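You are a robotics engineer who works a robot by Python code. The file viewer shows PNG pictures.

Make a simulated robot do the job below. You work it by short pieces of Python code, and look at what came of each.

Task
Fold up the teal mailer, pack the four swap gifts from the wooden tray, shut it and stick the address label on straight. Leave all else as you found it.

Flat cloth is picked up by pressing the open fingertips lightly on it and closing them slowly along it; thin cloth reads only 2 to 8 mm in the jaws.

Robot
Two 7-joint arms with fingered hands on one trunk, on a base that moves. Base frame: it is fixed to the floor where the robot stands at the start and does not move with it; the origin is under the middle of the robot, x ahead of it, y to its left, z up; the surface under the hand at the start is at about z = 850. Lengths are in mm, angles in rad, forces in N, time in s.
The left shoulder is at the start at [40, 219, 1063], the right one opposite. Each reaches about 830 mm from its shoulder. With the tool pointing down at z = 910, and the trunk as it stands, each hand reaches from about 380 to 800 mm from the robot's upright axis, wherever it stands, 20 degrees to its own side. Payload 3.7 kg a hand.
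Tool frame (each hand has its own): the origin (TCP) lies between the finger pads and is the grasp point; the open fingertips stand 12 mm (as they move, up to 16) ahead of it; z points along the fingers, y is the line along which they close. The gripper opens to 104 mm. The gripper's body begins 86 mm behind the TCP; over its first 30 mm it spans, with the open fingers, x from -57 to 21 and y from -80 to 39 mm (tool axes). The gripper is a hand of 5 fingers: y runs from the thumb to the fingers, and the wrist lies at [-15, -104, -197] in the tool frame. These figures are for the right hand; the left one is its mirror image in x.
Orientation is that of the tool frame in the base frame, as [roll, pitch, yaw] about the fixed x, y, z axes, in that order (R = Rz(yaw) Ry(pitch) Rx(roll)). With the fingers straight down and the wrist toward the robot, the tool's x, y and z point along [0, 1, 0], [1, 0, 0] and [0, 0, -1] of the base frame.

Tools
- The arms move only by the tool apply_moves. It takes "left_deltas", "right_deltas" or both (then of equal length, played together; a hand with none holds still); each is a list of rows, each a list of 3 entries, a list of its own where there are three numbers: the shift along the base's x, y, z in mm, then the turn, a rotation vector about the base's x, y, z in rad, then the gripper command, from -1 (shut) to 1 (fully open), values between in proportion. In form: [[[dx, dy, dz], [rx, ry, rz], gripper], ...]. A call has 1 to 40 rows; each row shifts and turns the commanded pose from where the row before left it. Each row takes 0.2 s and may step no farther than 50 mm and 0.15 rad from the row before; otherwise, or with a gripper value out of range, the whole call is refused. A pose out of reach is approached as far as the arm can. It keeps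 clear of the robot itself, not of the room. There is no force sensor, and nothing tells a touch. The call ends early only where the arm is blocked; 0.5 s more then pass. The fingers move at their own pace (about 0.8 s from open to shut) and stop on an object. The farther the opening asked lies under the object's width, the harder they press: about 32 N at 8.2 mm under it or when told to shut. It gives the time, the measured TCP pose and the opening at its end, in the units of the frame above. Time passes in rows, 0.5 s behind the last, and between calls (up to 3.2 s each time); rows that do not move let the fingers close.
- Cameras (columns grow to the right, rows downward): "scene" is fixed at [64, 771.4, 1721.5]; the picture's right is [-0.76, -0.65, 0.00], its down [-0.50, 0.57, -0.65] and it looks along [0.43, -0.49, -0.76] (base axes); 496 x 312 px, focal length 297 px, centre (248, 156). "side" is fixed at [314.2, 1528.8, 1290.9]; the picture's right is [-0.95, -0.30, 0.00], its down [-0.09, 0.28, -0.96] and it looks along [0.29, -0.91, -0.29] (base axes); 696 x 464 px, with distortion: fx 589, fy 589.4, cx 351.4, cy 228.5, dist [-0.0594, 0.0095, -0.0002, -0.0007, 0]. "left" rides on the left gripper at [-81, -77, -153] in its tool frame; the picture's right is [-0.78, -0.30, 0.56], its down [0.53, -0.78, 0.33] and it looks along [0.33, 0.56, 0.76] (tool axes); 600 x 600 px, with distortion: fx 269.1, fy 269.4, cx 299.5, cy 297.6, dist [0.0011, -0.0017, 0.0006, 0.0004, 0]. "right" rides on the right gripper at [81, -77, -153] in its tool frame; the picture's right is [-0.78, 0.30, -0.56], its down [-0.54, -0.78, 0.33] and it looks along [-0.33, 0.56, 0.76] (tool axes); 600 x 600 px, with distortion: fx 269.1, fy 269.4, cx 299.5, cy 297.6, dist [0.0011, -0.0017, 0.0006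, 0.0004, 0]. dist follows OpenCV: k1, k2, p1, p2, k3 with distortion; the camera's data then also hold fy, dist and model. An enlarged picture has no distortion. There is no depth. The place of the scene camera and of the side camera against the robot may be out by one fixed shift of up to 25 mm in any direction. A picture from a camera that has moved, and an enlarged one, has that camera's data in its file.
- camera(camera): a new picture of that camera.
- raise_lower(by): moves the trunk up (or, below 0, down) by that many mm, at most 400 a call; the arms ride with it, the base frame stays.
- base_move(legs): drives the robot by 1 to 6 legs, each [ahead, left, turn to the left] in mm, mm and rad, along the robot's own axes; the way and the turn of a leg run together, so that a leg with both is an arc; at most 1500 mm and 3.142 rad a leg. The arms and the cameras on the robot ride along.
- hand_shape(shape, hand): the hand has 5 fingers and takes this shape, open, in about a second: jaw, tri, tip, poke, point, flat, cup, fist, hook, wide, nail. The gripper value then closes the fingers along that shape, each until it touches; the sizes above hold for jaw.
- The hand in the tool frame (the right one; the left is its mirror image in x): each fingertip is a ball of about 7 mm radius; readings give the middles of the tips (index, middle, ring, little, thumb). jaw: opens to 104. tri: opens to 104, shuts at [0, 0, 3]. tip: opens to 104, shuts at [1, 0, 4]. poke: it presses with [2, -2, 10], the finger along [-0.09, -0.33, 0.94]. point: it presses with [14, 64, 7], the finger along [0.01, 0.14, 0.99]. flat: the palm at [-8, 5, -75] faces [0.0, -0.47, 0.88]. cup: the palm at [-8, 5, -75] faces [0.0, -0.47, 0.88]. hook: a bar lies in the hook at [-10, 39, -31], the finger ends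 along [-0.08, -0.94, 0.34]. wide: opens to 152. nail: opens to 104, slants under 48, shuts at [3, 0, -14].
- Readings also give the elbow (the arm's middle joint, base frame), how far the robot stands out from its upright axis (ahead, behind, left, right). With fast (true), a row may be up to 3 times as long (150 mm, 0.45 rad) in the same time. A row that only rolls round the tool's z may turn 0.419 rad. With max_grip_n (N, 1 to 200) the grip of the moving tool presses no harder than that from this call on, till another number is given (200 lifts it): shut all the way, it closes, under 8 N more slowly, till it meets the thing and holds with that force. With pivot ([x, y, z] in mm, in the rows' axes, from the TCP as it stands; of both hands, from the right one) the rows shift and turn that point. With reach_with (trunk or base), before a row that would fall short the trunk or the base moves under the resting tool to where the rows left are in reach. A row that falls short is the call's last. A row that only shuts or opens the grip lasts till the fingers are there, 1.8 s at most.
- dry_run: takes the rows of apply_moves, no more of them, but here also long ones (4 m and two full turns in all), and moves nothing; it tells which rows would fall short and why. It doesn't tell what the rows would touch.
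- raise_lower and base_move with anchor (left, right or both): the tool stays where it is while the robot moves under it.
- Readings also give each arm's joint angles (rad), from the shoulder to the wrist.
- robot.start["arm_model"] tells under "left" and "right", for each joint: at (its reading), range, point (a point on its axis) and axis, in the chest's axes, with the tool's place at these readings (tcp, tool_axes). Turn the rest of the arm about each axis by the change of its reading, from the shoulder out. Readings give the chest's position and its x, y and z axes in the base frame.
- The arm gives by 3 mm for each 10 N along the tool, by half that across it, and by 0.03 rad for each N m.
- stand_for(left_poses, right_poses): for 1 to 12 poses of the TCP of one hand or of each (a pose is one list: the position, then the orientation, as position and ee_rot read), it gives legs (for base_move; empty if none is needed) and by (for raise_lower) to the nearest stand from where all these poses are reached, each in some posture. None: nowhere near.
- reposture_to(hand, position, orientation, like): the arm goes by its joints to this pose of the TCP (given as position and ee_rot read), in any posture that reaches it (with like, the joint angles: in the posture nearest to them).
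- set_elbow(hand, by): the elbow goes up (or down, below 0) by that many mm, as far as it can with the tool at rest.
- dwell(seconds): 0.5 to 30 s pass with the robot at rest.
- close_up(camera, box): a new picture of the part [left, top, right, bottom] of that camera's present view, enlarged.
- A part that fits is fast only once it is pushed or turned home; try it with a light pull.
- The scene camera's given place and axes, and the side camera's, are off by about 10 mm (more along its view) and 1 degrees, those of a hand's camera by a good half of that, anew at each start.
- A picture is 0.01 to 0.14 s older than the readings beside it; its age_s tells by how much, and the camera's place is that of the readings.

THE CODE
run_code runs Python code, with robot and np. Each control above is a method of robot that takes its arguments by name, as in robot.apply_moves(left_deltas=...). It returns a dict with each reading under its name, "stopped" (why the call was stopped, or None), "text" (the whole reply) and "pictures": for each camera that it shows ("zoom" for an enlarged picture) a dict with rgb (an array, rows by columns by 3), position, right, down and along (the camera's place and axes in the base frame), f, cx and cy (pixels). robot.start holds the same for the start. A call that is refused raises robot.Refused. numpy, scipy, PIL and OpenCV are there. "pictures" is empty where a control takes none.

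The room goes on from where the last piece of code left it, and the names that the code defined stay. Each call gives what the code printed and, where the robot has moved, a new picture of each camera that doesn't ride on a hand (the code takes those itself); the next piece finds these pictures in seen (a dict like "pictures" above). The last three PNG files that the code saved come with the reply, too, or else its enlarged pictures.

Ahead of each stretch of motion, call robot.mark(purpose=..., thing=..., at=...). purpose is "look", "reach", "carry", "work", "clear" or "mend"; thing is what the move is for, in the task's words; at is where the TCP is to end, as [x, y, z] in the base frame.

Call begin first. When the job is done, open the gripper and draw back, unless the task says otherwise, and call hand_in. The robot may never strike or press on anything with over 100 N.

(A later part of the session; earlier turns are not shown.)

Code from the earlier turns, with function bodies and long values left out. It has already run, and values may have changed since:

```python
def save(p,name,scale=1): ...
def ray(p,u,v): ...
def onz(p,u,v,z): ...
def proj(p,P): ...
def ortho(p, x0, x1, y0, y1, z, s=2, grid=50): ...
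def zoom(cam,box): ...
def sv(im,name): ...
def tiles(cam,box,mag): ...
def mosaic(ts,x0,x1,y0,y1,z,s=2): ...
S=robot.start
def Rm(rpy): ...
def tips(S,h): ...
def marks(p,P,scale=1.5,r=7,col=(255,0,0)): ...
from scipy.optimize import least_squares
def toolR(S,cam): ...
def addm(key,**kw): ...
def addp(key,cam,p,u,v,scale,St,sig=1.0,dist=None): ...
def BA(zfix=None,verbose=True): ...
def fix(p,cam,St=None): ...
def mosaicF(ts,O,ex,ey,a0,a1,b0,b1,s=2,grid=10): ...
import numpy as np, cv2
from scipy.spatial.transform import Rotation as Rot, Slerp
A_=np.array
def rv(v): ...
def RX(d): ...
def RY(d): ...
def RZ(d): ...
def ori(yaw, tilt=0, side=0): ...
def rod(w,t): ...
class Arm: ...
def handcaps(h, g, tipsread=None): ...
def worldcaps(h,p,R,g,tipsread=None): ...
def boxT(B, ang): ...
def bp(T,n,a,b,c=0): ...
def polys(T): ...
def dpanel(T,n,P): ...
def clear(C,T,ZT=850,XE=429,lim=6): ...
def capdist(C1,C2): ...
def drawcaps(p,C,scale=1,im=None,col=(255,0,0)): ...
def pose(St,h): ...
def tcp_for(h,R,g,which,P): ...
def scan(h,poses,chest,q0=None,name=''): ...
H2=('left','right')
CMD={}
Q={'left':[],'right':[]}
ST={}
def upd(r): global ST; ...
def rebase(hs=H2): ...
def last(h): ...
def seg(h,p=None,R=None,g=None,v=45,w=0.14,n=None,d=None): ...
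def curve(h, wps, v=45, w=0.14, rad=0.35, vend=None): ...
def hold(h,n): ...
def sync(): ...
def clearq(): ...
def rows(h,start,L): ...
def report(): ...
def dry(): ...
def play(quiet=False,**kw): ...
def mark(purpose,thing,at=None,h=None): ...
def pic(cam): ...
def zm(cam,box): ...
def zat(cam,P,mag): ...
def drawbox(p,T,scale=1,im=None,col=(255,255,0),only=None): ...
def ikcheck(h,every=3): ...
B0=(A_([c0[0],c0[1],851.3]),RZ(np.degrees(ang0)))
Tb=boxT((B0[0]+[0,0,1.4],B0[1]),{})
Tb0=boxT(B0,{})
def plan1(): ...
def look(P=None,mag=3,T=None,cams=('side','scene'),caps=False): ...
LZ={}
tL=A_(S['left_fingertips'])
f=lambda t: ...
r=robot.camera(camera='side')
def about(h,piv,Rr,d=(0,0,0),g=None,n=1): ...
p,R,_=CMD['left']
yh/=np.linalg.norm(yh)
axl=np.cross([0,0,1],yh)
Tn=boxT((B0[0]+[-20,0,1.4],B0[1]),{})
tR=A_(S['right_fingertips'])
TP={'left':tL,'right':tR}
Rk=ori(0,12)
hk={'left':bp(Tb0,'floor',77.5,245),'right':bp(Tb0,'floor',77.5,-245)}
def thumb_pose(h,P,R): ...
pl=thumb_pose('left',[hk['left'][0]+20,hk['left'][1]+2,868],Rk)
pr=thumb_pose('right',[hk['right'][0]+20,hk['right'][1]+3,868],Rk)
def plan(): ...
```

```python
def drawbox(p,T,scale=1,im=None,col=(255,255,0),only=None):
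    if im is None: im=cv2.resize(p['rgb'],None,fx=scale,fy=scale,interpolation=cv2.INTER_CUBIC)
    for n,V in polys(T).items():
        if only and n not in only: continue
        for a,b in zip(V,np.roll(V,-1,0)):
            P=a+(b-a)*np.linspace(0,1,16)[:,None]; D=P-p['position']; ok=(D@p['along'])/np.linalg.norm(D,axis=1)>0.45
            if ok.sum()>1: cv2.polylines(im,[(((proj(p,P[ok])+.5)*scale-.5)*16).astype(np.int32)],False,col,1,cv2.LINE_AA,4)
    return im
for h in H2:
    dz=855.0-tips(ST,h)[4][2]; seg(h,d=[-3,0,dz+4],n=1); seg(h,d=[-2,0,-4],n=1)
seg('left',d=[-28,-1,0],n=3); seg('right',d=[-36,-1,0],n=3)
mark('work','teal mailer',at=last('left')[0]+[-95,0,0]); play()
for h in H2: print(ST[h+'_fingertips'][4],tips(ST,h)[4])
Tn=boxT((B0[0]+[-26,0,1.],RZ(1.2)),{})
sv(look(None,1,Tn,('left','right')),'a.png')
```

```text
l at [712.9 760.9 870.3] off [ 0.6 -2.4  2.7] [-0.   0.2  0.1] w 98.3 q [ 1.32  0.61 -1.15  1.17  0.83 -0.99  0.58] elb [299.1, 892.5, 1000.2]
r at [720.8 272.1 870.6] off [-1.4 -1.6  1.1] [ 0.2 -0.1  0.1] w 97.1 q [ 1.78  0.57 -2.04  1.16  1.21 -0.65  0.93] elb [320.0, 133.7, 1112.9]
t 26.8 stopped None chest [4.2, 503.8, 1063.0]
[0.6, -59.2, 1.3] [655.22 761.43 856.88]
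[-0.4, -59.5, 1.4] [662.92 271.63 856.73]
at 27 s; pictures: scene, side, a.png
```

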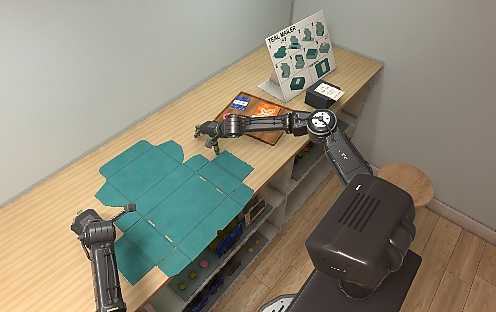

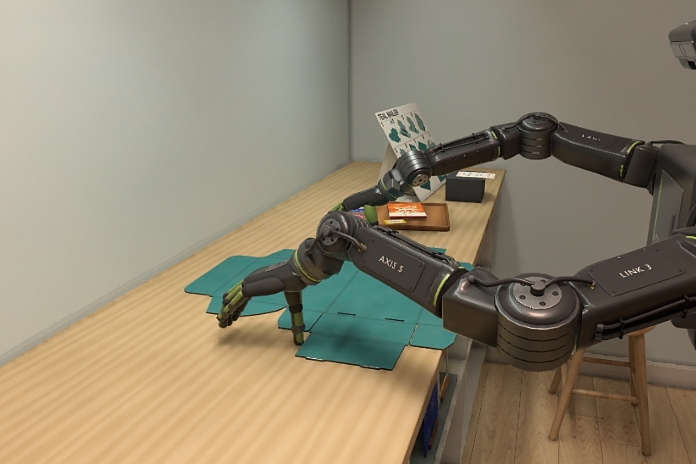

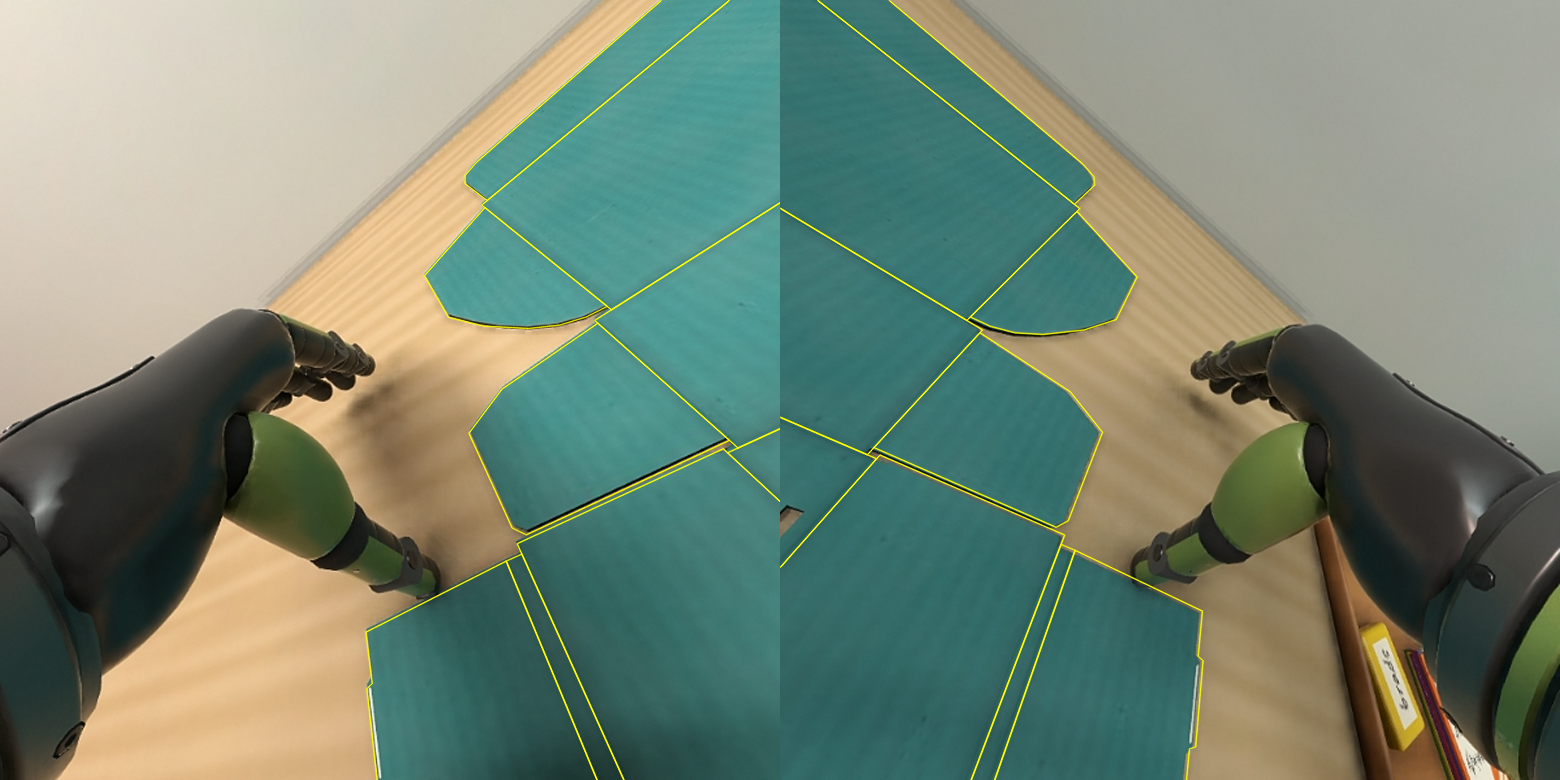

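```python
seg('left',d=[-85,0,0],n=4); seg('right',d=[-92,0,0],n=4); seg('left',d=[-10,0,0],n=1); seg('right',d=[-10,0,0],n=1)
mark('work','teal mailer',h='left'); play()
for h in H2: print(ST[h+'_fingertips'][4],tips(ST,h)[4])
ZT=849.5
Tn=boxT((A_([475,514,ZT+3]),RZ(0)),{})
sv(look(None,1,Tn,('left','right')),'a.png'); sv(look([520,514,850],1.8,Tn),'b.png')
```

```text
l at [616.8 761.6 872.1] off [-0.5 -1.7  4.5] [0.1 0.3 0.2] w 93.6 q [ 1.23  0.86 -1.14  1.68  0.77 -1.13  0.83] elb [246.4, 953.7, 995.4]
r at [619.5 272.6 872.3] off [-0.7 -1.1  2.8] [ 0.2 -0.1  0.1] w 97.9 q [ 1.88  0.83 -2.06  1.71  0.9  -0.82  1.27] elb [266.6, 67.4, 1121.6]
t 28.4 stopped None chest [6.0, 503.5, 1062.3]
[-2.4, -50.5, 2.9] [567.95 759.06 859.  ]
[0.4, -58.5, 2.0] [562.72 272.93 858.06]
at 29 s; pictures: scene, side, a.png, b.png
```

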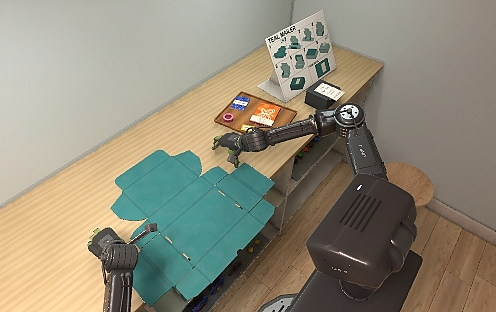

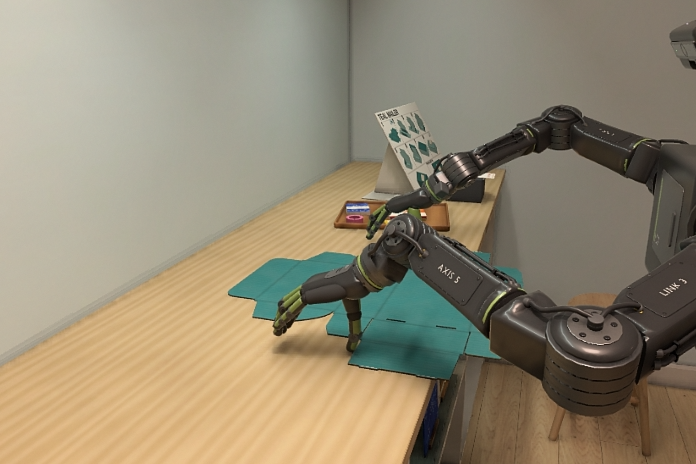

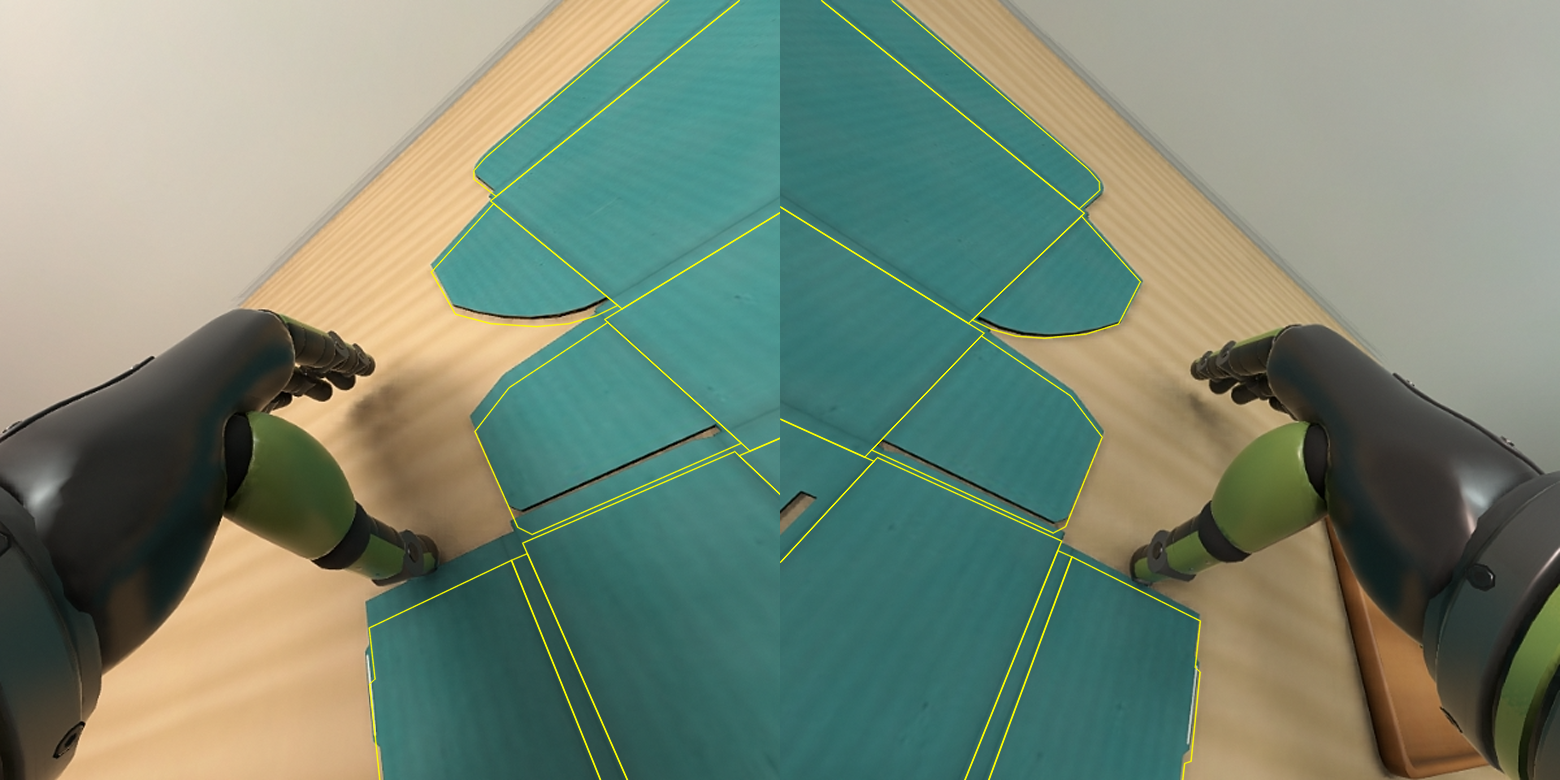

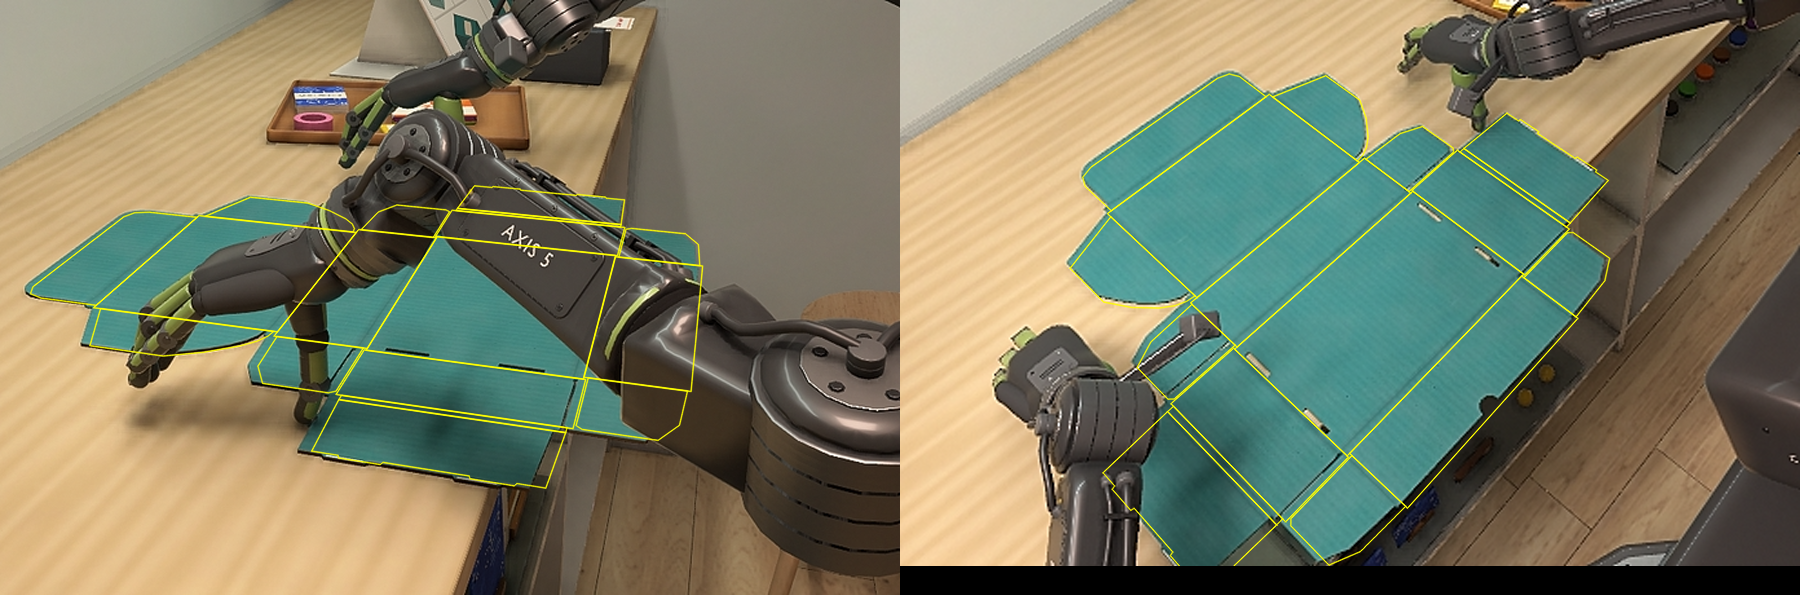

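```python
seg('left',d=[-3,0,2.2],n=1); seg('right',d=[-2,0,1.2],n=1); seg('left',d=[-5,0,0],n=1); seg('right',d=[-2,0,0],n=1)
mark('work','teal mailer',h='left'); play()
for h in H2: print(ST[h+'_fingertips'][4],tips(ST,h)[4])
ts=tiles('scene',[110,150,280,300],4); ts=[fix(p,'scene') for p in ts]
sv(mosaicF(ts,[475,514,ZT+3],[1,0,0],[0,1,0],-170,200,-300,300,2.5,20),'a.png')
```

```text
l at [609.  762.3 872. ] off [-0.3 -1.   2.2] [0.2 0.3 0.2] w 93.0 q [ 1.22  0.89 -1.16  1.72  0.76 -1.13  0.85] elb [241.5, 961.1, 1002.1]
r at [615.9 272.8 872. ] off [-0.3 -0.9  1.3] [ 0.2 -0.1  0.1] w 94.7 q [ 1.9   0.83 -2.09  1.73  0.89 -0.81  1.29] elb [265.0, 63.9, 1130.3]
t 30.6 stopped None chest [4.1, 503.9, 1065.0]
[-0.6, -54.0, 2.2] [556.58 761.57 858.87]
[-0.5, -55.3, 1.9] [562.23 272.24 858.53]
at 31 s; pictures: scene, side, a.png
```

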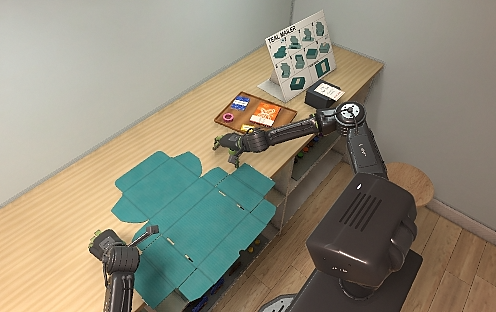

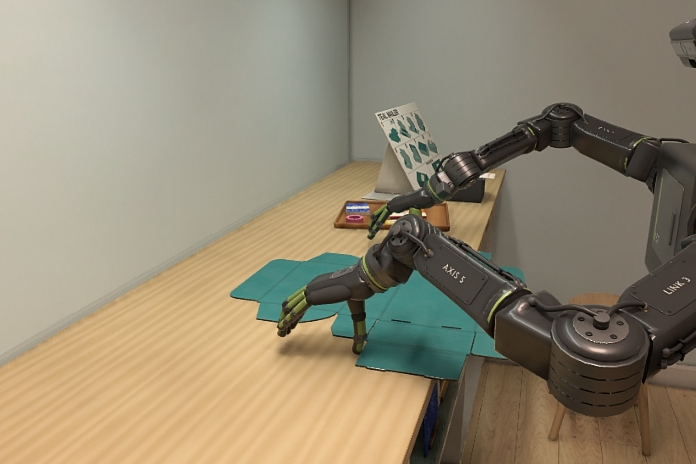

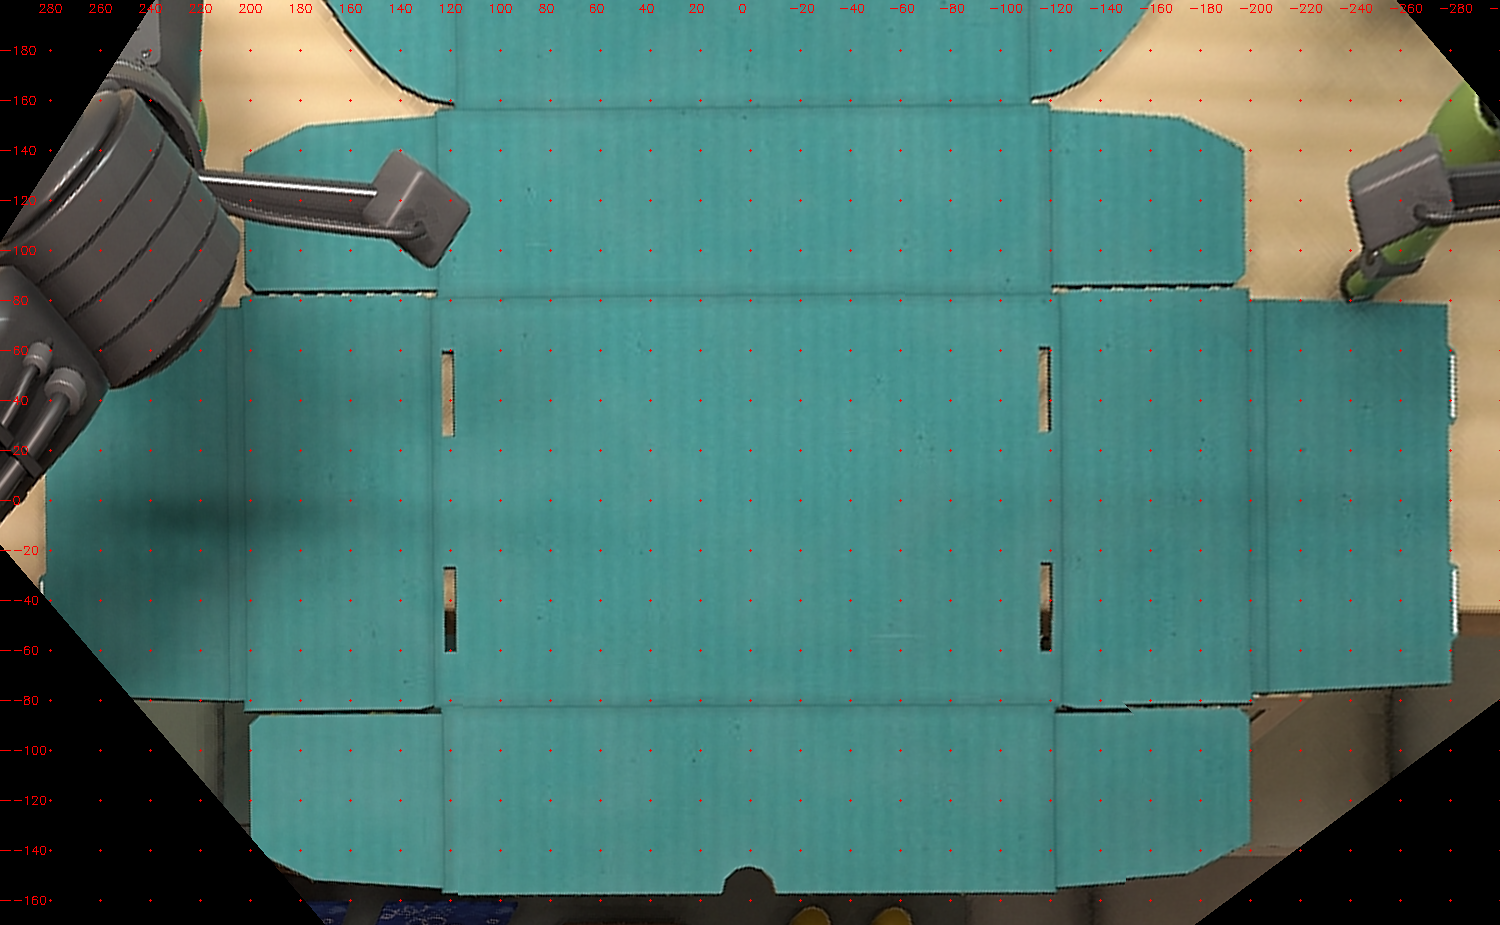

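```python
XE=431.; Bc=(A_([475.3,515.3,ZT+1.5]),RZ(0.35)); Tc0=boxT(Bc,{})
Rh=ori(-20,1.3,16); pH=thumb_pose('left',bp(Tc0,'floor',-69,55,1.5+7.3),Rh)+[0,1.5,0]
Rr=ori(-115,-68); pR=A_(bp(Tc0,'floor',190,-205)); pR[2]=880; pR=pR-Rr@tR[1]
def plan():
    clearq()
    curve('left',[(last('left')[0]+[6,-5,45],None,1),(pH+[0,10,45],Rh,1),(pH+[0,0,6],Rh,1)],v=38,vend=14)
    seg('left',pH+[0,0,-2],n=2)
    curve('right',[(last('right')[0]+[10,0,50],ori(-15,0),1),(pR+[0,-15,25],ori(-95,-52),1),(pR,Rr,1)],vend=15)
    hold('left',max(0,len(Q['right'])-len(Q['left'])-3))
    about('left',[XE+1,515,ZT],RY(-12),n=3)
plan(); ikcheck('left'); ikcheck('right'); dry()
for h in H2: print(h,[clear(worldcaps(h,*w),Tc0,ZT,XE,lim=10)[:1] for w in Q[h]])
print([capdist(worldcaps('left',*a),worldcaps('right',*b))[0] for a,b in zip(Q['left'],Q['right'])])
clearq()
```

```text
0 [614. 759. 904.] [ 1.29  0.87 -1.14  1.7   0.82 -1.17  0.81] err 0 0.00 elb [ 249.  956. 1013.] wr [ 470.  774. 1075.]
3 [553. 679. 912.] [ 1.38  0.78 -1.24  1.92  0.81 -1.4   0.9 ] err 0 0.00 elb [ 274.  935. 1028.] wr [ 421.  690. 1092.]
6 [488. 596. 909.] [ 1.55  0.59 -1.44  2.05  0.88 -1.56  1.04] err 0 0.00 elb [ 313.  886. 1064.] wr [ 368.  600. 1098.]
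9 [461. 552. 869.] [ 1.64  0.44 -1.66  2.06  0.88 -1.52  1.21] err 0 0.00 elb [ 334.  844. 1085.] wr [ 345.  551. 1060.]
12 [461. 552. 861.] [ 1.68  0.44 -1.73  2.06  0.88 -1.48  1.25] err 0 0.00 elb [ 334.  842. 1093.] wr [ 345.  551. 1052.]
15 [460. 552. 863.] [ 1.7   0.43 -1.77  2.1   0.81 -1.49  1.32] err 0 0.00 elb [ 334.  840. 1099.] wr [ 331.  551. 1046.]
17 [458. 552. 867.] [ 1.7   0.41 -1.83  2.19  0.64 -1.56  1.43] err 0 0.00 elb [ 336.  835. 1099.] wr [ 305.  551. 1030.]
0 [620. 274. 891.] [ 1.85  0.79 -1.94  1.64  1.03 -0.99  1.2 ] err 0 0.00 elb [ 278.   75. 1122.] wr [ 491.  271. 1073.]
3 [633. 278. 925.] [ 1.78  0.65 -1.71  1.34  1.26 -1.31  1.2 ] err 0 0.00 elb [ 307.  112. 1118.] wr [ 544.  286. 1130.]
6 [647. 286. 936.] [ 1.75  0.53 -1.62  1.04  1.41 -1.45  1.33] err 0 0.00 elb [ 327.  146. 1115.] wr [ 588.  276. 1151.]
9 [661. 295. 945.] [ 1.74  0.39 -1.58  0.69  1.57 -1.56  1.45] err 0 0.00 elb [ 343.  185. 1116.] wr [ 624.  257. 1163.]
12 [676. 303. 955.] [ 1.74  0.03 -1.52  0.03  1.66 -1.69  1.34] err 48 0.17 elb [ 358.  298. 1120.] wr [ 647.  282. 1169.]
13 [680. 306. 957.] [ 1.72  0.27 -1.46  0.33  1.69 -1.69  1.69] err 12 0.00 elb [ 354.  223. 1113.] wr [ 643.  225. 1164.]
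14 [683. 310. 956.] [ 1.72  0.17 -1.43  0.1   1.72 -1.69  1.67] err 6 0.00 elb [ 358.  253. 1113.] wr [ 646.  216. 1156.]
15 [683. 314. 951.] [ 1.75 -0.4  -1.51  0.03  1.63 -1.86  0.58] err 284 1.70 elb [ 323.  430. 1117.] wr [ 592.  538. 1166.]
16 [683. 318. 943.] [ 1.75 -0.4  -1.48  0.03  1.66 -1.89  0.48] err 293 1.91 elb [ 323.  430. 1118.] wr [ 592.  538. 1166.]
17 [683. 323. 936.] [ 1.75 -0.4  -1.44  0.03  1.69 -1.93  0.41] err 302 2.09 elb [ 323.  430. 1119.] wr [ 591.  538. 1168.]
18 rows: right hand would fall short: row 13, 14 (row 13: the arm is stretched; short by 3.0 mm and 0.052 rad; another posture of the arm reaches the last pose; with reach_with the robot looks for a place from which the rows are in reach)
left fingertips at the last pose, as now bent (base frame): [[510.0, 526.0, 875.0], [516.0, 541.0, 880.0], [519.0, 554.0, 890.0], [515.0, 565.0, 912.0], [409.0, 568.0, 854.0]]
right fingertips at the last pose, as now bent (base frame): [[680.0, 301.0, 882.0], [665.0, 309.0, 881.0], [648.0, 313.0, 882.0], [627.0, 304.0, 891.0], [692.0, 342.0, 992.0]]
left [[], [], [], [], [], [], [], [], [], [(np.float64(4.7), 'thumb', 'floor')], [(np.float64(0.7), 'thumb', 'floor')], [(np.float64(-3.3), 'thumb', 'floor')], [(np.float64(-3.3), 'thumb', 'floor')], [(np.float64(-3.3), 'thumb', 'floor')], [(np.float64(-3.3), 'thumb', 'floor')], [(np.float64(-5.1), 'thumb', 'floor')], [(np.float64(-7.0), 'thumb', 'floor')], [(np.float64(-8.5), 'thumb', 'floor')]]
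right [[], [], [], [], [], [], [], [], [], [], [], [], [], [], [], [], [], []]
[np.float64(253.1), np.float64(229.7), np.float64(221.7), np.float64(228.4), np.float64(245.4), np.float64(247.3), np.float64(239.5), np.float64(218.7), np.float64(214.7), np.float64(218.8), np.float64(225.1), np.float64(232.9), np.float64(240.7), np.float64(248.4), np.float64(254.0), np.float64(256.9), np.float64(247.4), np.float64(234.3)]
at 33 s; pictures: scene, side
```

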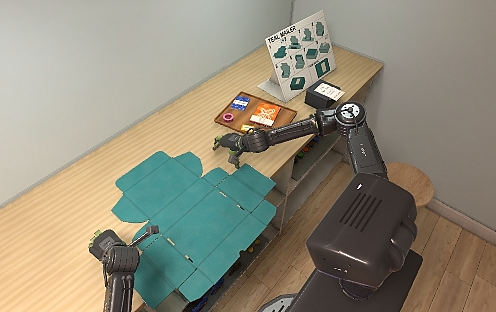

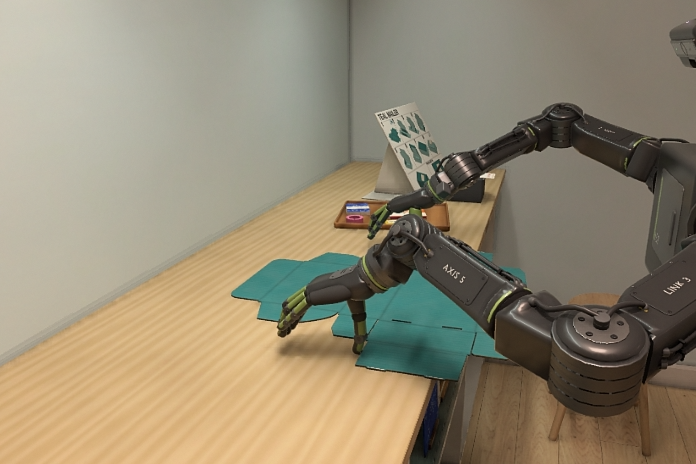

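```python
def tiltB(B,deg): 
    piv=A_([XE+1,515,ZT]); return (piv+RY(-deg)@(B[0]-piv),RY(-deg)@B[1])
pR=A_(bp(Tc0,'floor',188,-215)); pR[2]=878; pR=pR-Rr@tR[1]
def plan():
    clearq()
    curve('left',[(last('left')[0]+[6,-5,45],None,1),(pH+[0,10,45],Rh,1),(pH+[0,0,6],Rh,1)],v=30,vend=12)
    seg('left',pH+[0,0,-2],n=2)
    curve('right',[(last('right')[0]+[0,0,50],ori(-15,0),1),(pR+[-35,-15,20],ori(-95,-54),1),(pR,Rr,1)],vend=15)
    hold('left',max(0,len(Q['right'])-len(Q['left'])-3))
    about('left',[XE+1,515,ZT],RY(-12),n=3)
plan(); ikcheck('right'); r=dry()
print([clear(worldcaps('right',*w),boxT(tiltB(Bc,12),{}),ZT,XE,lim=15)[:1] for w in Q['right'][-5:]])
print([clear(worldcaps('right',*w),Tc0,ZT,XE,lim=15)[:1] for w in Q['right']])
if 'every row is in reach' in r['text']:
    mark('work','teal mailer',h='left'); play()
    print(tips(ST,'left')); print(tips(ST,'right'))
    Tn=boxT(tiltB(Bc,12),{})
    sv(look(None,1,Tn,('left','right')),'a.png'); sv(look([600,514,880],1.8,Tn),'b.png')
clearq()
```

```text
0 [616. 274. 892.] [ 1.85  0.79 -1.94  1.66  1.03 -1.    1.21] err 0 0.00 elb [ 276.   73. 1123.] wr [ 487.  272. 1075.]
3 [621. 277. 924.] [ 1.79  0.68 -1.71  1.4   1.27 -1.33  1.25] err 0 0.00 elb [ 301.  103. 1118.] wr [ 534.  282. 1130.]
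6 [628. 283. 934.] [ 1.76  0.59 -1.63  1.15  1.45 -1.47  1.41] err 0 0.00 elb [ 317.  127. 1116.] wr [ 572.  267. 1150.]
9 [636. 290. 942.] [ 1.75  0.52 -1.6   0.91  1.64 -1.56  1.59] err 0 0.00 elb [ 328.  147. 1115.] wr [ 602.  242. 1158.]
12 [646. 296. 949.] [ 1.72  0.48 -1.56  0.72  1.8  -1.61  1.81] err 0 0.00 elb [ 334.  158. 1109.] wr [ 619.  212. 1155.]
15 [670. 308. 940.] [ 1.63  0.55 -1.46  0.79  1.88 -1.45  2.14] err 0 0.00 elb [ 327.  138. 1083.] wr [ 613.  190. 1122.]
16 [682. 313. 934.] [ 1.58  0.59 -1.42  0.86  1.88 -1.34  2.26] err 0 0.00 elb [ 322.  128. 1070.] wr [ 607.  189. 1105.]
17 rows: every row is in reach
left fingertips at the last pose, as now bent (base frame): [[511.0, 526.0, 875.0], [516.0, 541.0, 880.0], [519.0, 554.0, 889.0], [515.0, 565.0, 911.0], [409.0, 568.0, 853.0]]
right fingertips at the last pose, as now bent (base frame): [[678.0, 291.0, 880.0], [663.0, 299.0, 879.0], [646.0, 303.0, 880.0], [625.0, 294.0, 889.0], [690.0, 332.0, 990.0]]
[[], [], [], [], []]
[[], [], [], [], [], [], [], [], [], [], [], [], [], [], [], [], []]
l at [457.6 547.5 869.1] off [-0.5 -4.1  2.3] [0.3 0.1 0.1] w 103.9 q [ 1.37  0.42 -1.48  2.18  0.49 -1.76  1.14] elb [331.2, 841.6, 1001.9]
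r at [679.5 312.1 934.1] off [-2.1 -0.8  0.3] [ 0.   0.1 -0.3] w 98.6 q [ 1.71  0.6  -1.72  0.89  2.12 -1.24  2.24] elb [316.1, 125.7, 1098.3]
t 38.8 stopped None chest [4.3, 502.5, 1061.3]
[[510.62 523.07 876.76]
 [515.49 539.16 882.05]
 [518.87 551.4  891.33]
 [514.98 561.42 913.15]
 [403.4  568.93 854.73]]
[[676.78 292.3  879.45]
 [662.4  300.72 878.35]
 [645.01 304.19 879.25]
 [623.66 295.45 888.43]
 [689.33 333.37 989.13]]
at 39 s; pictures: scene, side, a.png, b.png
```

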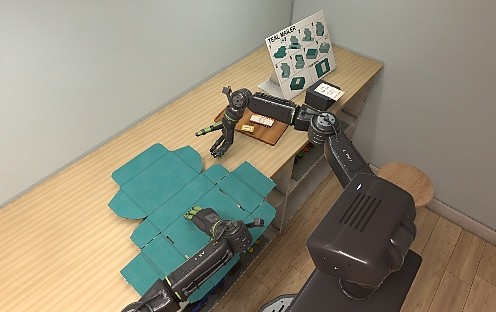

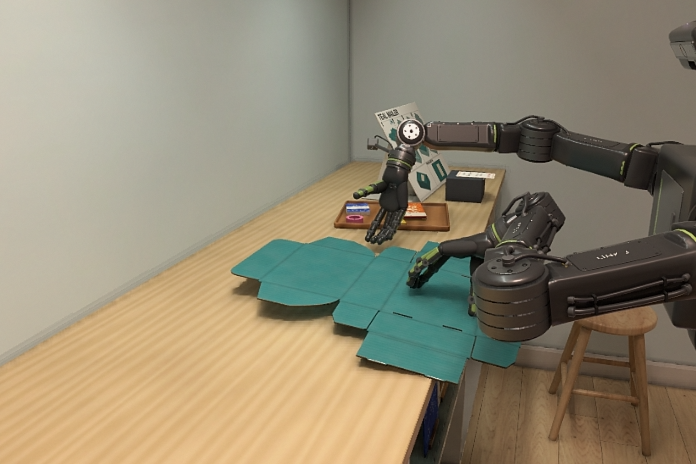

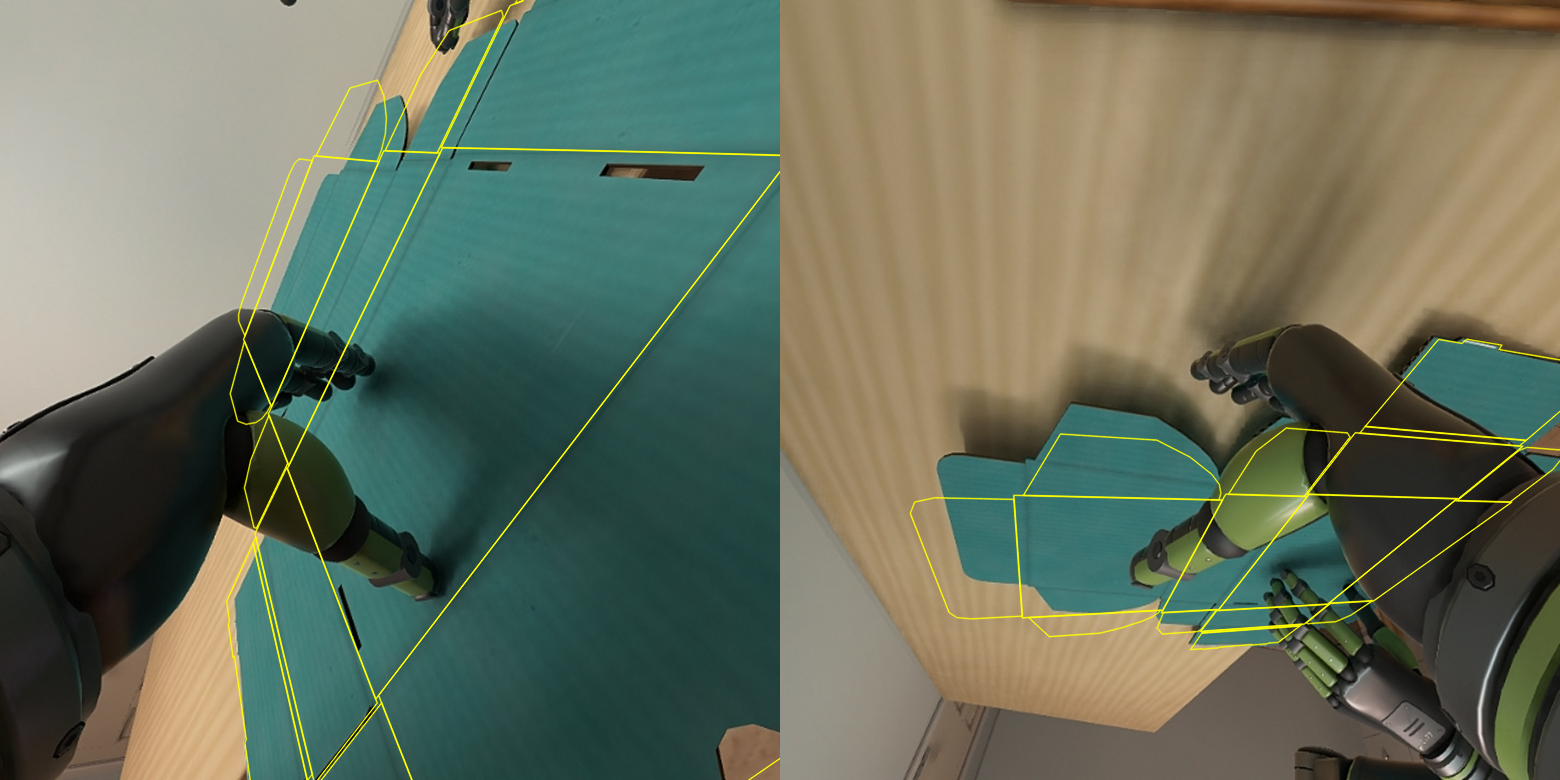

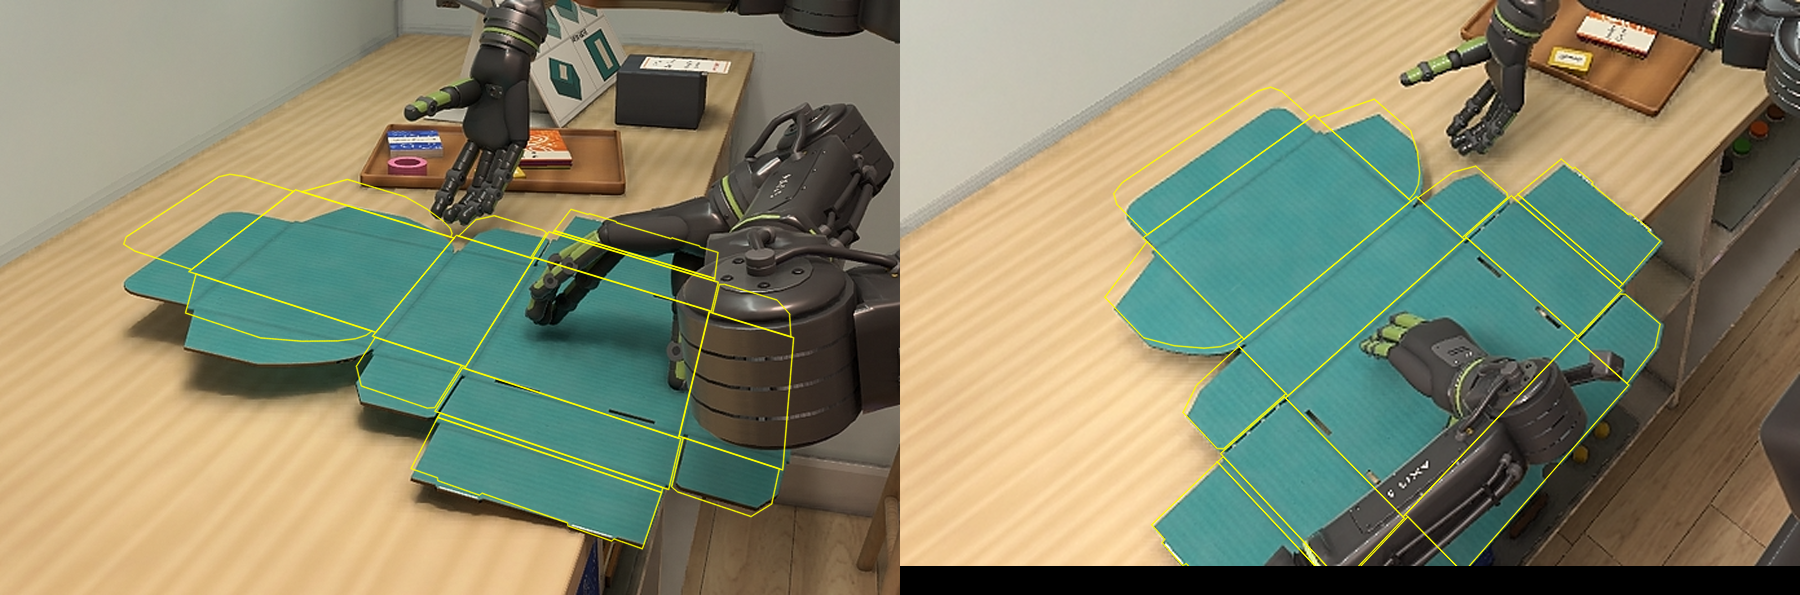

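```python
STATE={'x':475.3,'y':515.3,'z':ZT+1.5,'yaw':0.35,'tilt':0,'roll':0}
def mk(st):
    B=(A_([st['x'],st['y'],st['z']]),RZ(st['yaw'])@RX(st.get('roll',0)))
    if st.get('tilt',0): B=tiltB(B,st['tilt'])
    return boxT(B,st)
def fit(obs,free,st=None,sig=None):
    # obs: (cam key in LZ or (pic,scale), u, v, panel, a, b, c)
    st=dict(STATE if st is None else st); x0=A_([st.get(k,0) for k in free],float); rays=[]
    for o in obs:
        p,s=LZ[o[0]] if isinstance(o[0],str) else o[0]; rays.append(ray(p,(o[1]+.5)/s-.5,(o[2]+.5)/s-.5))
    def res(x):
        s2=dict(st); s2.update(zip(free,x)); T=mk(s2); r=[]
        for o,(O,d) in zip(obs,rays): r.append(np.cross(bp(T,o[3],o[4],o[5],o[6] if len(o)>6 else 1.5)-O,d))
        r.append((x-x0)/A_([(sig or {}).get(k,10 if k in('x','y','yaw') else 40) for k in free]))
        return np.concatenate(r)
    s=least_squares(res,x0,loss='soft_l1'); st.update(zip(free,map(float,s.x)))
    print({k:round(st[k],1) for k in free},'res',np.linalg.norm(s.fun[:3*len(obs)].reshape(-1,3),axis=1).round(1))
    return st
st=fit([('side',185,347,'flL',286,180),('side',258,362,'flL',225,180),('side',347,206,'flR',286,-180),('side',412,478,'inL',76,280.6),('side',642,544,'inL',-76,280.6),('side',190,305,'lid',315.4,114.5),
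 ('right',291,404,'flR',286,-180),('right',654,339,'inR',76,-280.6),('scene',479,115,'flR',286,-180),('scene',213,307,'flL',286,180),('scene',761,242,'inR',-76,-280.6),('scene',661,160,'inR',76,-280.6)],['x','y','yaw','tilt','back','lid'],dict(STATE,tilt=10))
Tn=mk(st); print([ (a,b,bp(Tn,n,a,b,-1.5).round(1)) for n,a,b in[('flR',198,-165),('flR',225,-180),('beR',138,-200),('back',156,-120)]])
sv(np.hstack([drawbox(LZ['side'][0],Tn,LZ['side'][1])[:560],drawbox(LZ['right'][0],Tn,1.3)[200:760]]),'a.png')
```

```text
{'x': 473.1, 'y': 515.8, 'yaw': 0.0, 'tilt': 9.0, 'back': -3.1, 'lid': -0.4} res [1.6 0.5 0.9 2.3 1.3 2.6 0.5 2.3 2.8 2.  1.5 3.6]
[(198, -165, array([669. , 351. , 880.4])), (225, -180, array([695.9, 336. , 883. ])), (138, -200, array([609.3, 316. , 874.5])), (156, -120, array([627.2, 396. , 876.3]))]
at 39 s; pictures: a.png
```

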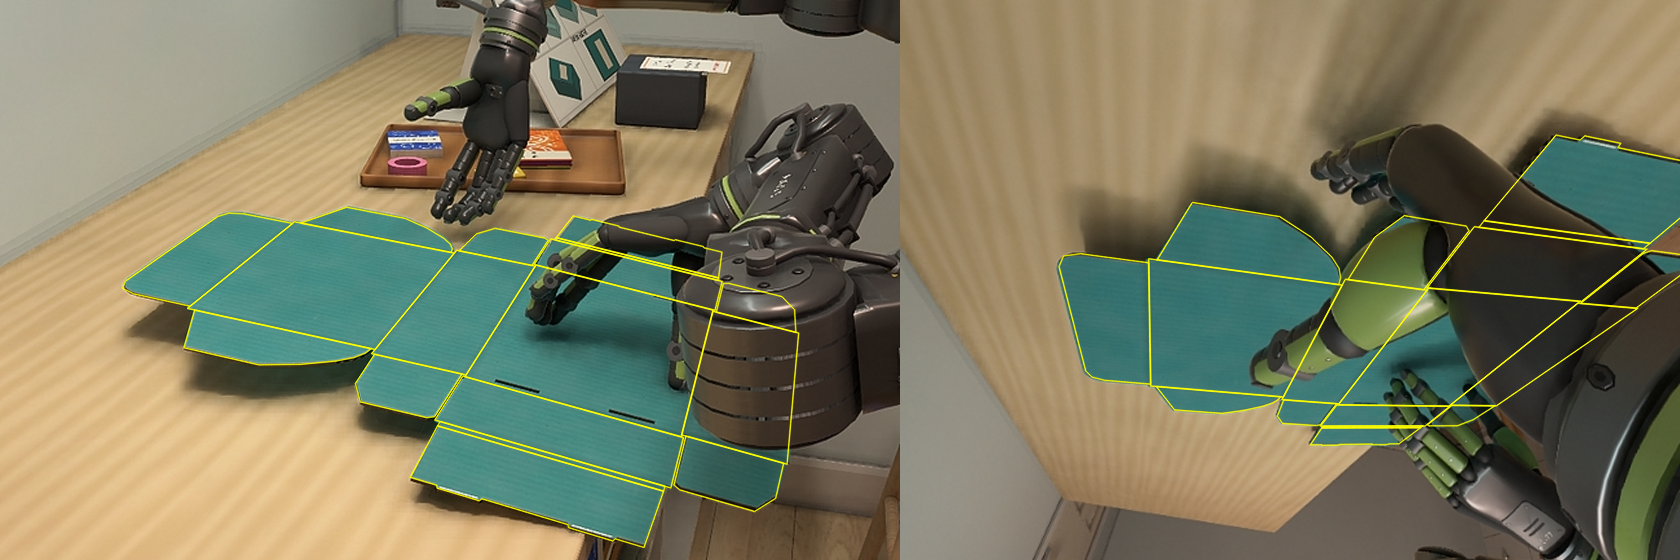

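```python
def handcaps(h,g,tipsread=None):
    u=(g+1)/2; L=lambda a,b:A_(a,float)*(1-u)+A_(b,float)*u; k=np.clip((u-0.55)/0.45,0,1)**2
    tp=[L([6,7,4],[6,59,3]),L([-11,7,4],[-11,59,4]),L([-27,8,0],[-28,60,0]),L([-42,12,-9],[-43,57,-19]),L([0,-8,3],[0,-59,2])]
    if tipsread is not None: tp=[A_(t,float)*([-1,1,1] if h=='left' else [1,1,1]) for t in tipsread]
    mcp=[A_([9,22,-87.]),A_([-11,26,-92.]),A_([-29,23,-87.]),A_([-45,16,-82.])]; C=[]
    for i,n in enumerate(['index','middle','ring','little']):
        m,t=mcp[i],tp[i]; d=t-m; dn=A_([0,d[2],-d[1]]); dn/=np.linalg.norm(dn)
        o=[10*(1-k)+3*k,13*(1-k)+11*k,11,8*(1-k)+2*k][i]
        pip=m+d*0.53+dn*o; dip=m+d*0.82+dn*o*0.6
        C+=[(n,t,dip,7.5),(n+'D',dip,pip,8.5),(n+'P',pip,m,9.5),(n+'M',m,A_([m[0]*0.8-3,-45,-128.]),15.)]
    t=tp[4]; b=A_([0,-38,-95.]); d=t-b; dn=A_([0,-d[2],d[1]]); dn/=np.linalg.norm(dn); o=9*(1-k)+1*k
    m=b+d*0.42+dn*o*0.8; ip=b+d*0.79+dn*o
    C+=[('thumb',t,ip,7.5),('thumbD',ip,m,9.5),('thumbB',m+(b-m)*0.3,b,16.),('heel',A_([-2,-42,-112.]),A_([-35,-42,-112.]),20.),
        ('flange',A_([-15,-68,-149.]),A_([-15,-90,-178.]),36.),('wrist',A_([-15,-104,-197.]),A_([-15,-104,-197.]),58.),('cam',A_([86,-86,-165.]),A_([86,-86,-165.]),24.)]
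    if h=='left': C=[(n,a*[-1,1,1],b*[-1,1,1],r) for n,a,b,r in C]
    return C
def tipof(h,g,which): return [c for c in handcaps(h,g) if c[0]==which][0][1]
def tcp_for(h,R,g,which,P): return A_(P,float)-R@tipof(h,g,which)
def settle(h,p,R,g,T,panels,n,names=None,back=60):
    # shift along -n until the hand just touches the given panels
    def md(s):
        C=worldcaps(h,p-n*s,R,g); 
        return min(dpanel(T,k,a+(b-a)*np.linspace(0,1,12)[:,None]).min()-r for nm,a,b,r in C if (names is None or nm in names) for k in panels)
    s=back
    for _ in range(30):
        d=md(s)
        if d<0.1: break
        s-=min(d,10)
    return p-n*s,s
FING=[a+b for a in('index','middle','ring','little') for b in('','D','P')]
STATE.update(x=473.5,y=515.7,yaw=0.1)
gR=0.2
def lidpose(th):
    u=(th-6)/109; T=mk(dict(STATE,back=th)); R=RY(-(10+75*u))@ori(-115+25*min(1,u*1.6),-64)
    p=tcp_for('right',R,gR,'middle',bp(T,'flR',222,-143,-9)); p,s=settle('right',p,R,gR,T,['flR','lid'],T['lid'][0][:,2],FING,30)
    return p,R,T,s
clearq()
Ri=RY(-10)@ori(-115,-64); Pin=bp(Tn,'flR',222,-143); Pin[2]=865
pin=tcp_for('right',Ri,gR,'middle',Pin); dirn=A_([np.cos(np.radians(65)),np.sin(np.radians(65)),0])
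curve('right',[(pin-dirn*52+[0,0,1],Ri,gR)],v=15); hold('right',1); seg('right',pin,v=18)
for w in Q['right']: print(w[0].round(),clear(worldcaps('right',*w),Tn,ZT,XE,lim=9)[:4])
for th in range(10,126,10):
    p,R,T,s=lidpose(th); Q['right'].append((p,R,gR)); print(th,round(s,1),clear(worldcaps('right',p,R,gR),T,ZT,XE,lim=6)[:6])
ikcheck('right',2); clearq()
```

```text
[681. 320. 924.] []
[680. 326. 914.] []
[680. 333. 904.] [(np.float64(6.9), 'ring', 'table'), (np.float64(8.2), 'littleD', 'beR'), (np.float64(8.8), 'ringD', 'table')]
[680. 333. 904.] [(np.float64(6.9), 'ring', 'table'), (np.float64(8.2), 'littleD', 'beR'), (np.float64(8.8), 'ringD', 'table')]
[687. 349. 904.] [(np.float64(6.3), 'littleP', 'beR'), (np.float64(6.6), 'ring', 'table'), (np.float64(7.1), 'index', 'flR'), (np.float64(7.2), 'littleD', 'beR')]
[694. 365. 904.] [(np.float64(2.7), 'indexD', 'flR'), (np.float64(3.8), 'index', 'flR'), (np.float64(5.6), 'littleP', 'beR'), (np.float64(6.3), 'ring', 'table')]
[702. 380. 903.] [(np.float64(-3.9), 'indexD', 'flR'), (np.float64(1.0), 'indexP', 'flR'), (np.float64(1.4), 'littleD', 'flR'), (np.float64(1.8), 'middleD', 'flR')]
10 15.3 [(np.float64(-7.5), 'ring', 'table'), (np.float64(-6.8), 'ringD', 'table'), (np.float64(-6.0), 'little', 'table'), (np.float64(-5.5), 'middle', 'table'), (np.float64(-5.2), 'middleD', 'table'), (np.float64(-2.7), 'littleD', 'table')]
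20 15.6 [(np.float64(0.1), 'indexD', 'flR'), (np.float64(0.2), 'indexP', 'flR'), (np.float64(3.0), 'littleD', 'flR'), (np.float64(3.9), 'little', 'flR'), (np.float64(3.9), 'ringD', 'flR'), (np.float64(5.1), 'middleD', 'flR')]
30 15.5 [(np.float64(0.1), 'indexP', 'flR'), (np.float64(0.2), 'indexD', 'flR'), (np.float64(1.8), 'littleD', 'flR'), (np.float64(2.3), 'little', 'flR'), (np.float64(2.7), 'ringD', 'flR'), (np.float64(4.1), 'middleD', 'flR')]
40 15.3 [(np.float64(0.0), 'indexP', 'flR'), (np.float64(0.4), 'indexD', 'flR'), (np.float64(0.8), 'little', 'flR'), (np.float64(0.8), 'littleD', 'flR'), (np.float64(1.7), 'ringD', 'flR'), (np.float64(3.4), 'middleD', 'flR')]
50 15.8 [(np.float64(0.0), 'little', 'flR'), (np.float64(0.4), 'littleD', 'flR'), (np.float64(0.6), 'indexP', 'flR'), (np.float64(1.3), 'ringD', 'flR'), (np.float64(1.5), 'indexD', 'flR'), (np.float64(3.4), 'middleD', 'flR')]
60 17.1 [(np.float64(0.0), 'little', 'flR'), (np.float64(0.4), 'littleD', 'flR'), (np.float64(1.8), 'indexP', 'flR'), (np.float64(1.8), 'ringD', 'flR'), (np.float64(3.5), 'indexD', 'flR'), (np.float64(3.6), 'middleP', 'flR')]
70 18.3 [(np.float64(0.0), 'little', 'flR'), (np.float64(0.4), 'littleD', 'flR'), (np.float64(2.3), 'ringD', 'flR'), (np.float64(3.2), 'indexP', 'flR'), (np.float64(4.6), 'middleP', 'flR'), (np.float64(4.7), 'ringP', 'flR')]
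80 20.0 [(np.float64(0.1), 'little', 'flR'), (np.float64(0.4), 'littleD', 'flR'), (np.float64(3.2), 'ringD', 'flR'), (np.float64(4.6), 'ringP', 'flR'), (np.float64(5.2), 'indexP', 'flR')]
90 21.8 [(np.float64(0.1), 'little', 'flR'), (np.float64(0.1), 'littleD', 'flR'), (np.float64(3.9), 'ringD', 'flR'), (np.float64(4.6), 'ringP', 'flR')]
100 23.8 [(np.float64(0.0), 'littleD', 'flR'), (np.float64(0.5), 'little', 'flR'), (np.float64(4.9), 'ringD', 'flR'), (np.float64(4.9), 'ringP', 'flR')]
110 25.8 [(np.float64(0.1), 'littleD', 'flR'), (np.float64(0.8), 'little', 'flR'), (np.float64(5.2), 'ringP', 'flR'), (np.float64(5.9), 'ringD', 'flR')]
120 27.6 [(np.float64(0.0), 'littleD', 'flR'), (np.float64(1.0), 'little', 'flR'), (np.float64(5.3), 'ringP', 'flR')]
0 [681. 320. 924.] [ 1.67  0.62 -1.66  0.96  2.02 -1.18  2.28] err 0 0.00 elb [ 316.  118. 1086.] wr [ 598.  199. 1094.]
2 [680. 333. 904.] [ 1.61  0.66 -1.61  1.12  1.85 -1.05  2.37] err 0 0.00 elb [ 310.  106. 1070.] wr [ 580.  220. 1070.]
4 [687. 349. 904.] [ 1.58  0.61 -1.56  1.08  1.81 -1.07  2.39] err 0 0.00 elb [ 318.  119. 1064.] wr [ 588.  236. 1070.]
6 [702. 380. 903.] [ 1.56  0.51 -1.52  0.98  1.77 -1.09  2.4 ] err 0 0.00 elb [ 334.  149. 1059.] wr [ 602.  267. 1069.]
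8 [698. 382. 915.] [ 1.53  0.59 -1.48  1.14  1.66 -0.97  2.35] err 0 0.00 elb [ 322.  126. 1051.] wr [ 581.  263. 1065.]
10 [670. 384. 960.] [ 1.54  0.73 -1.44  1.41  1.5  -0.87  2.35] err 0 0.00 elb [ 297.   88. 1056.] wr [ 535.  258. 1087.]
12 [630. 385. 993.] [ 1.51  0.87 -1.37  1.69  1.27 -0.8   2.37] err 0 0.00 elb [ 268.   56. 1051.] wr [ 479.  255. 1096.]
14 [ 582.  386. 1012.] [ 1.37  0.99 -1.23  1.96  0.96 -0.77  2.45] err 0 0.00 elb [ 236.   30. 1029.] wr [ 417.  255. 1086.]
16 [ 531.  386. 1015.] [ 0.95  1.04 -0.89  2.22  0.54 -0.76  2.54] err 0 0.00 elb [197.  18. 971.] wr [ 353.  254. 1048.]
18 [ 481.  386. 1003.] [ 0.38  0.93 -0.47  2.38  0.19 -0.67  2.42] err 0 0.00 elb [137.  36. 884.] wr [300. 254. 993.]
at 39 s; pictures: none, as the robot has not moved
```

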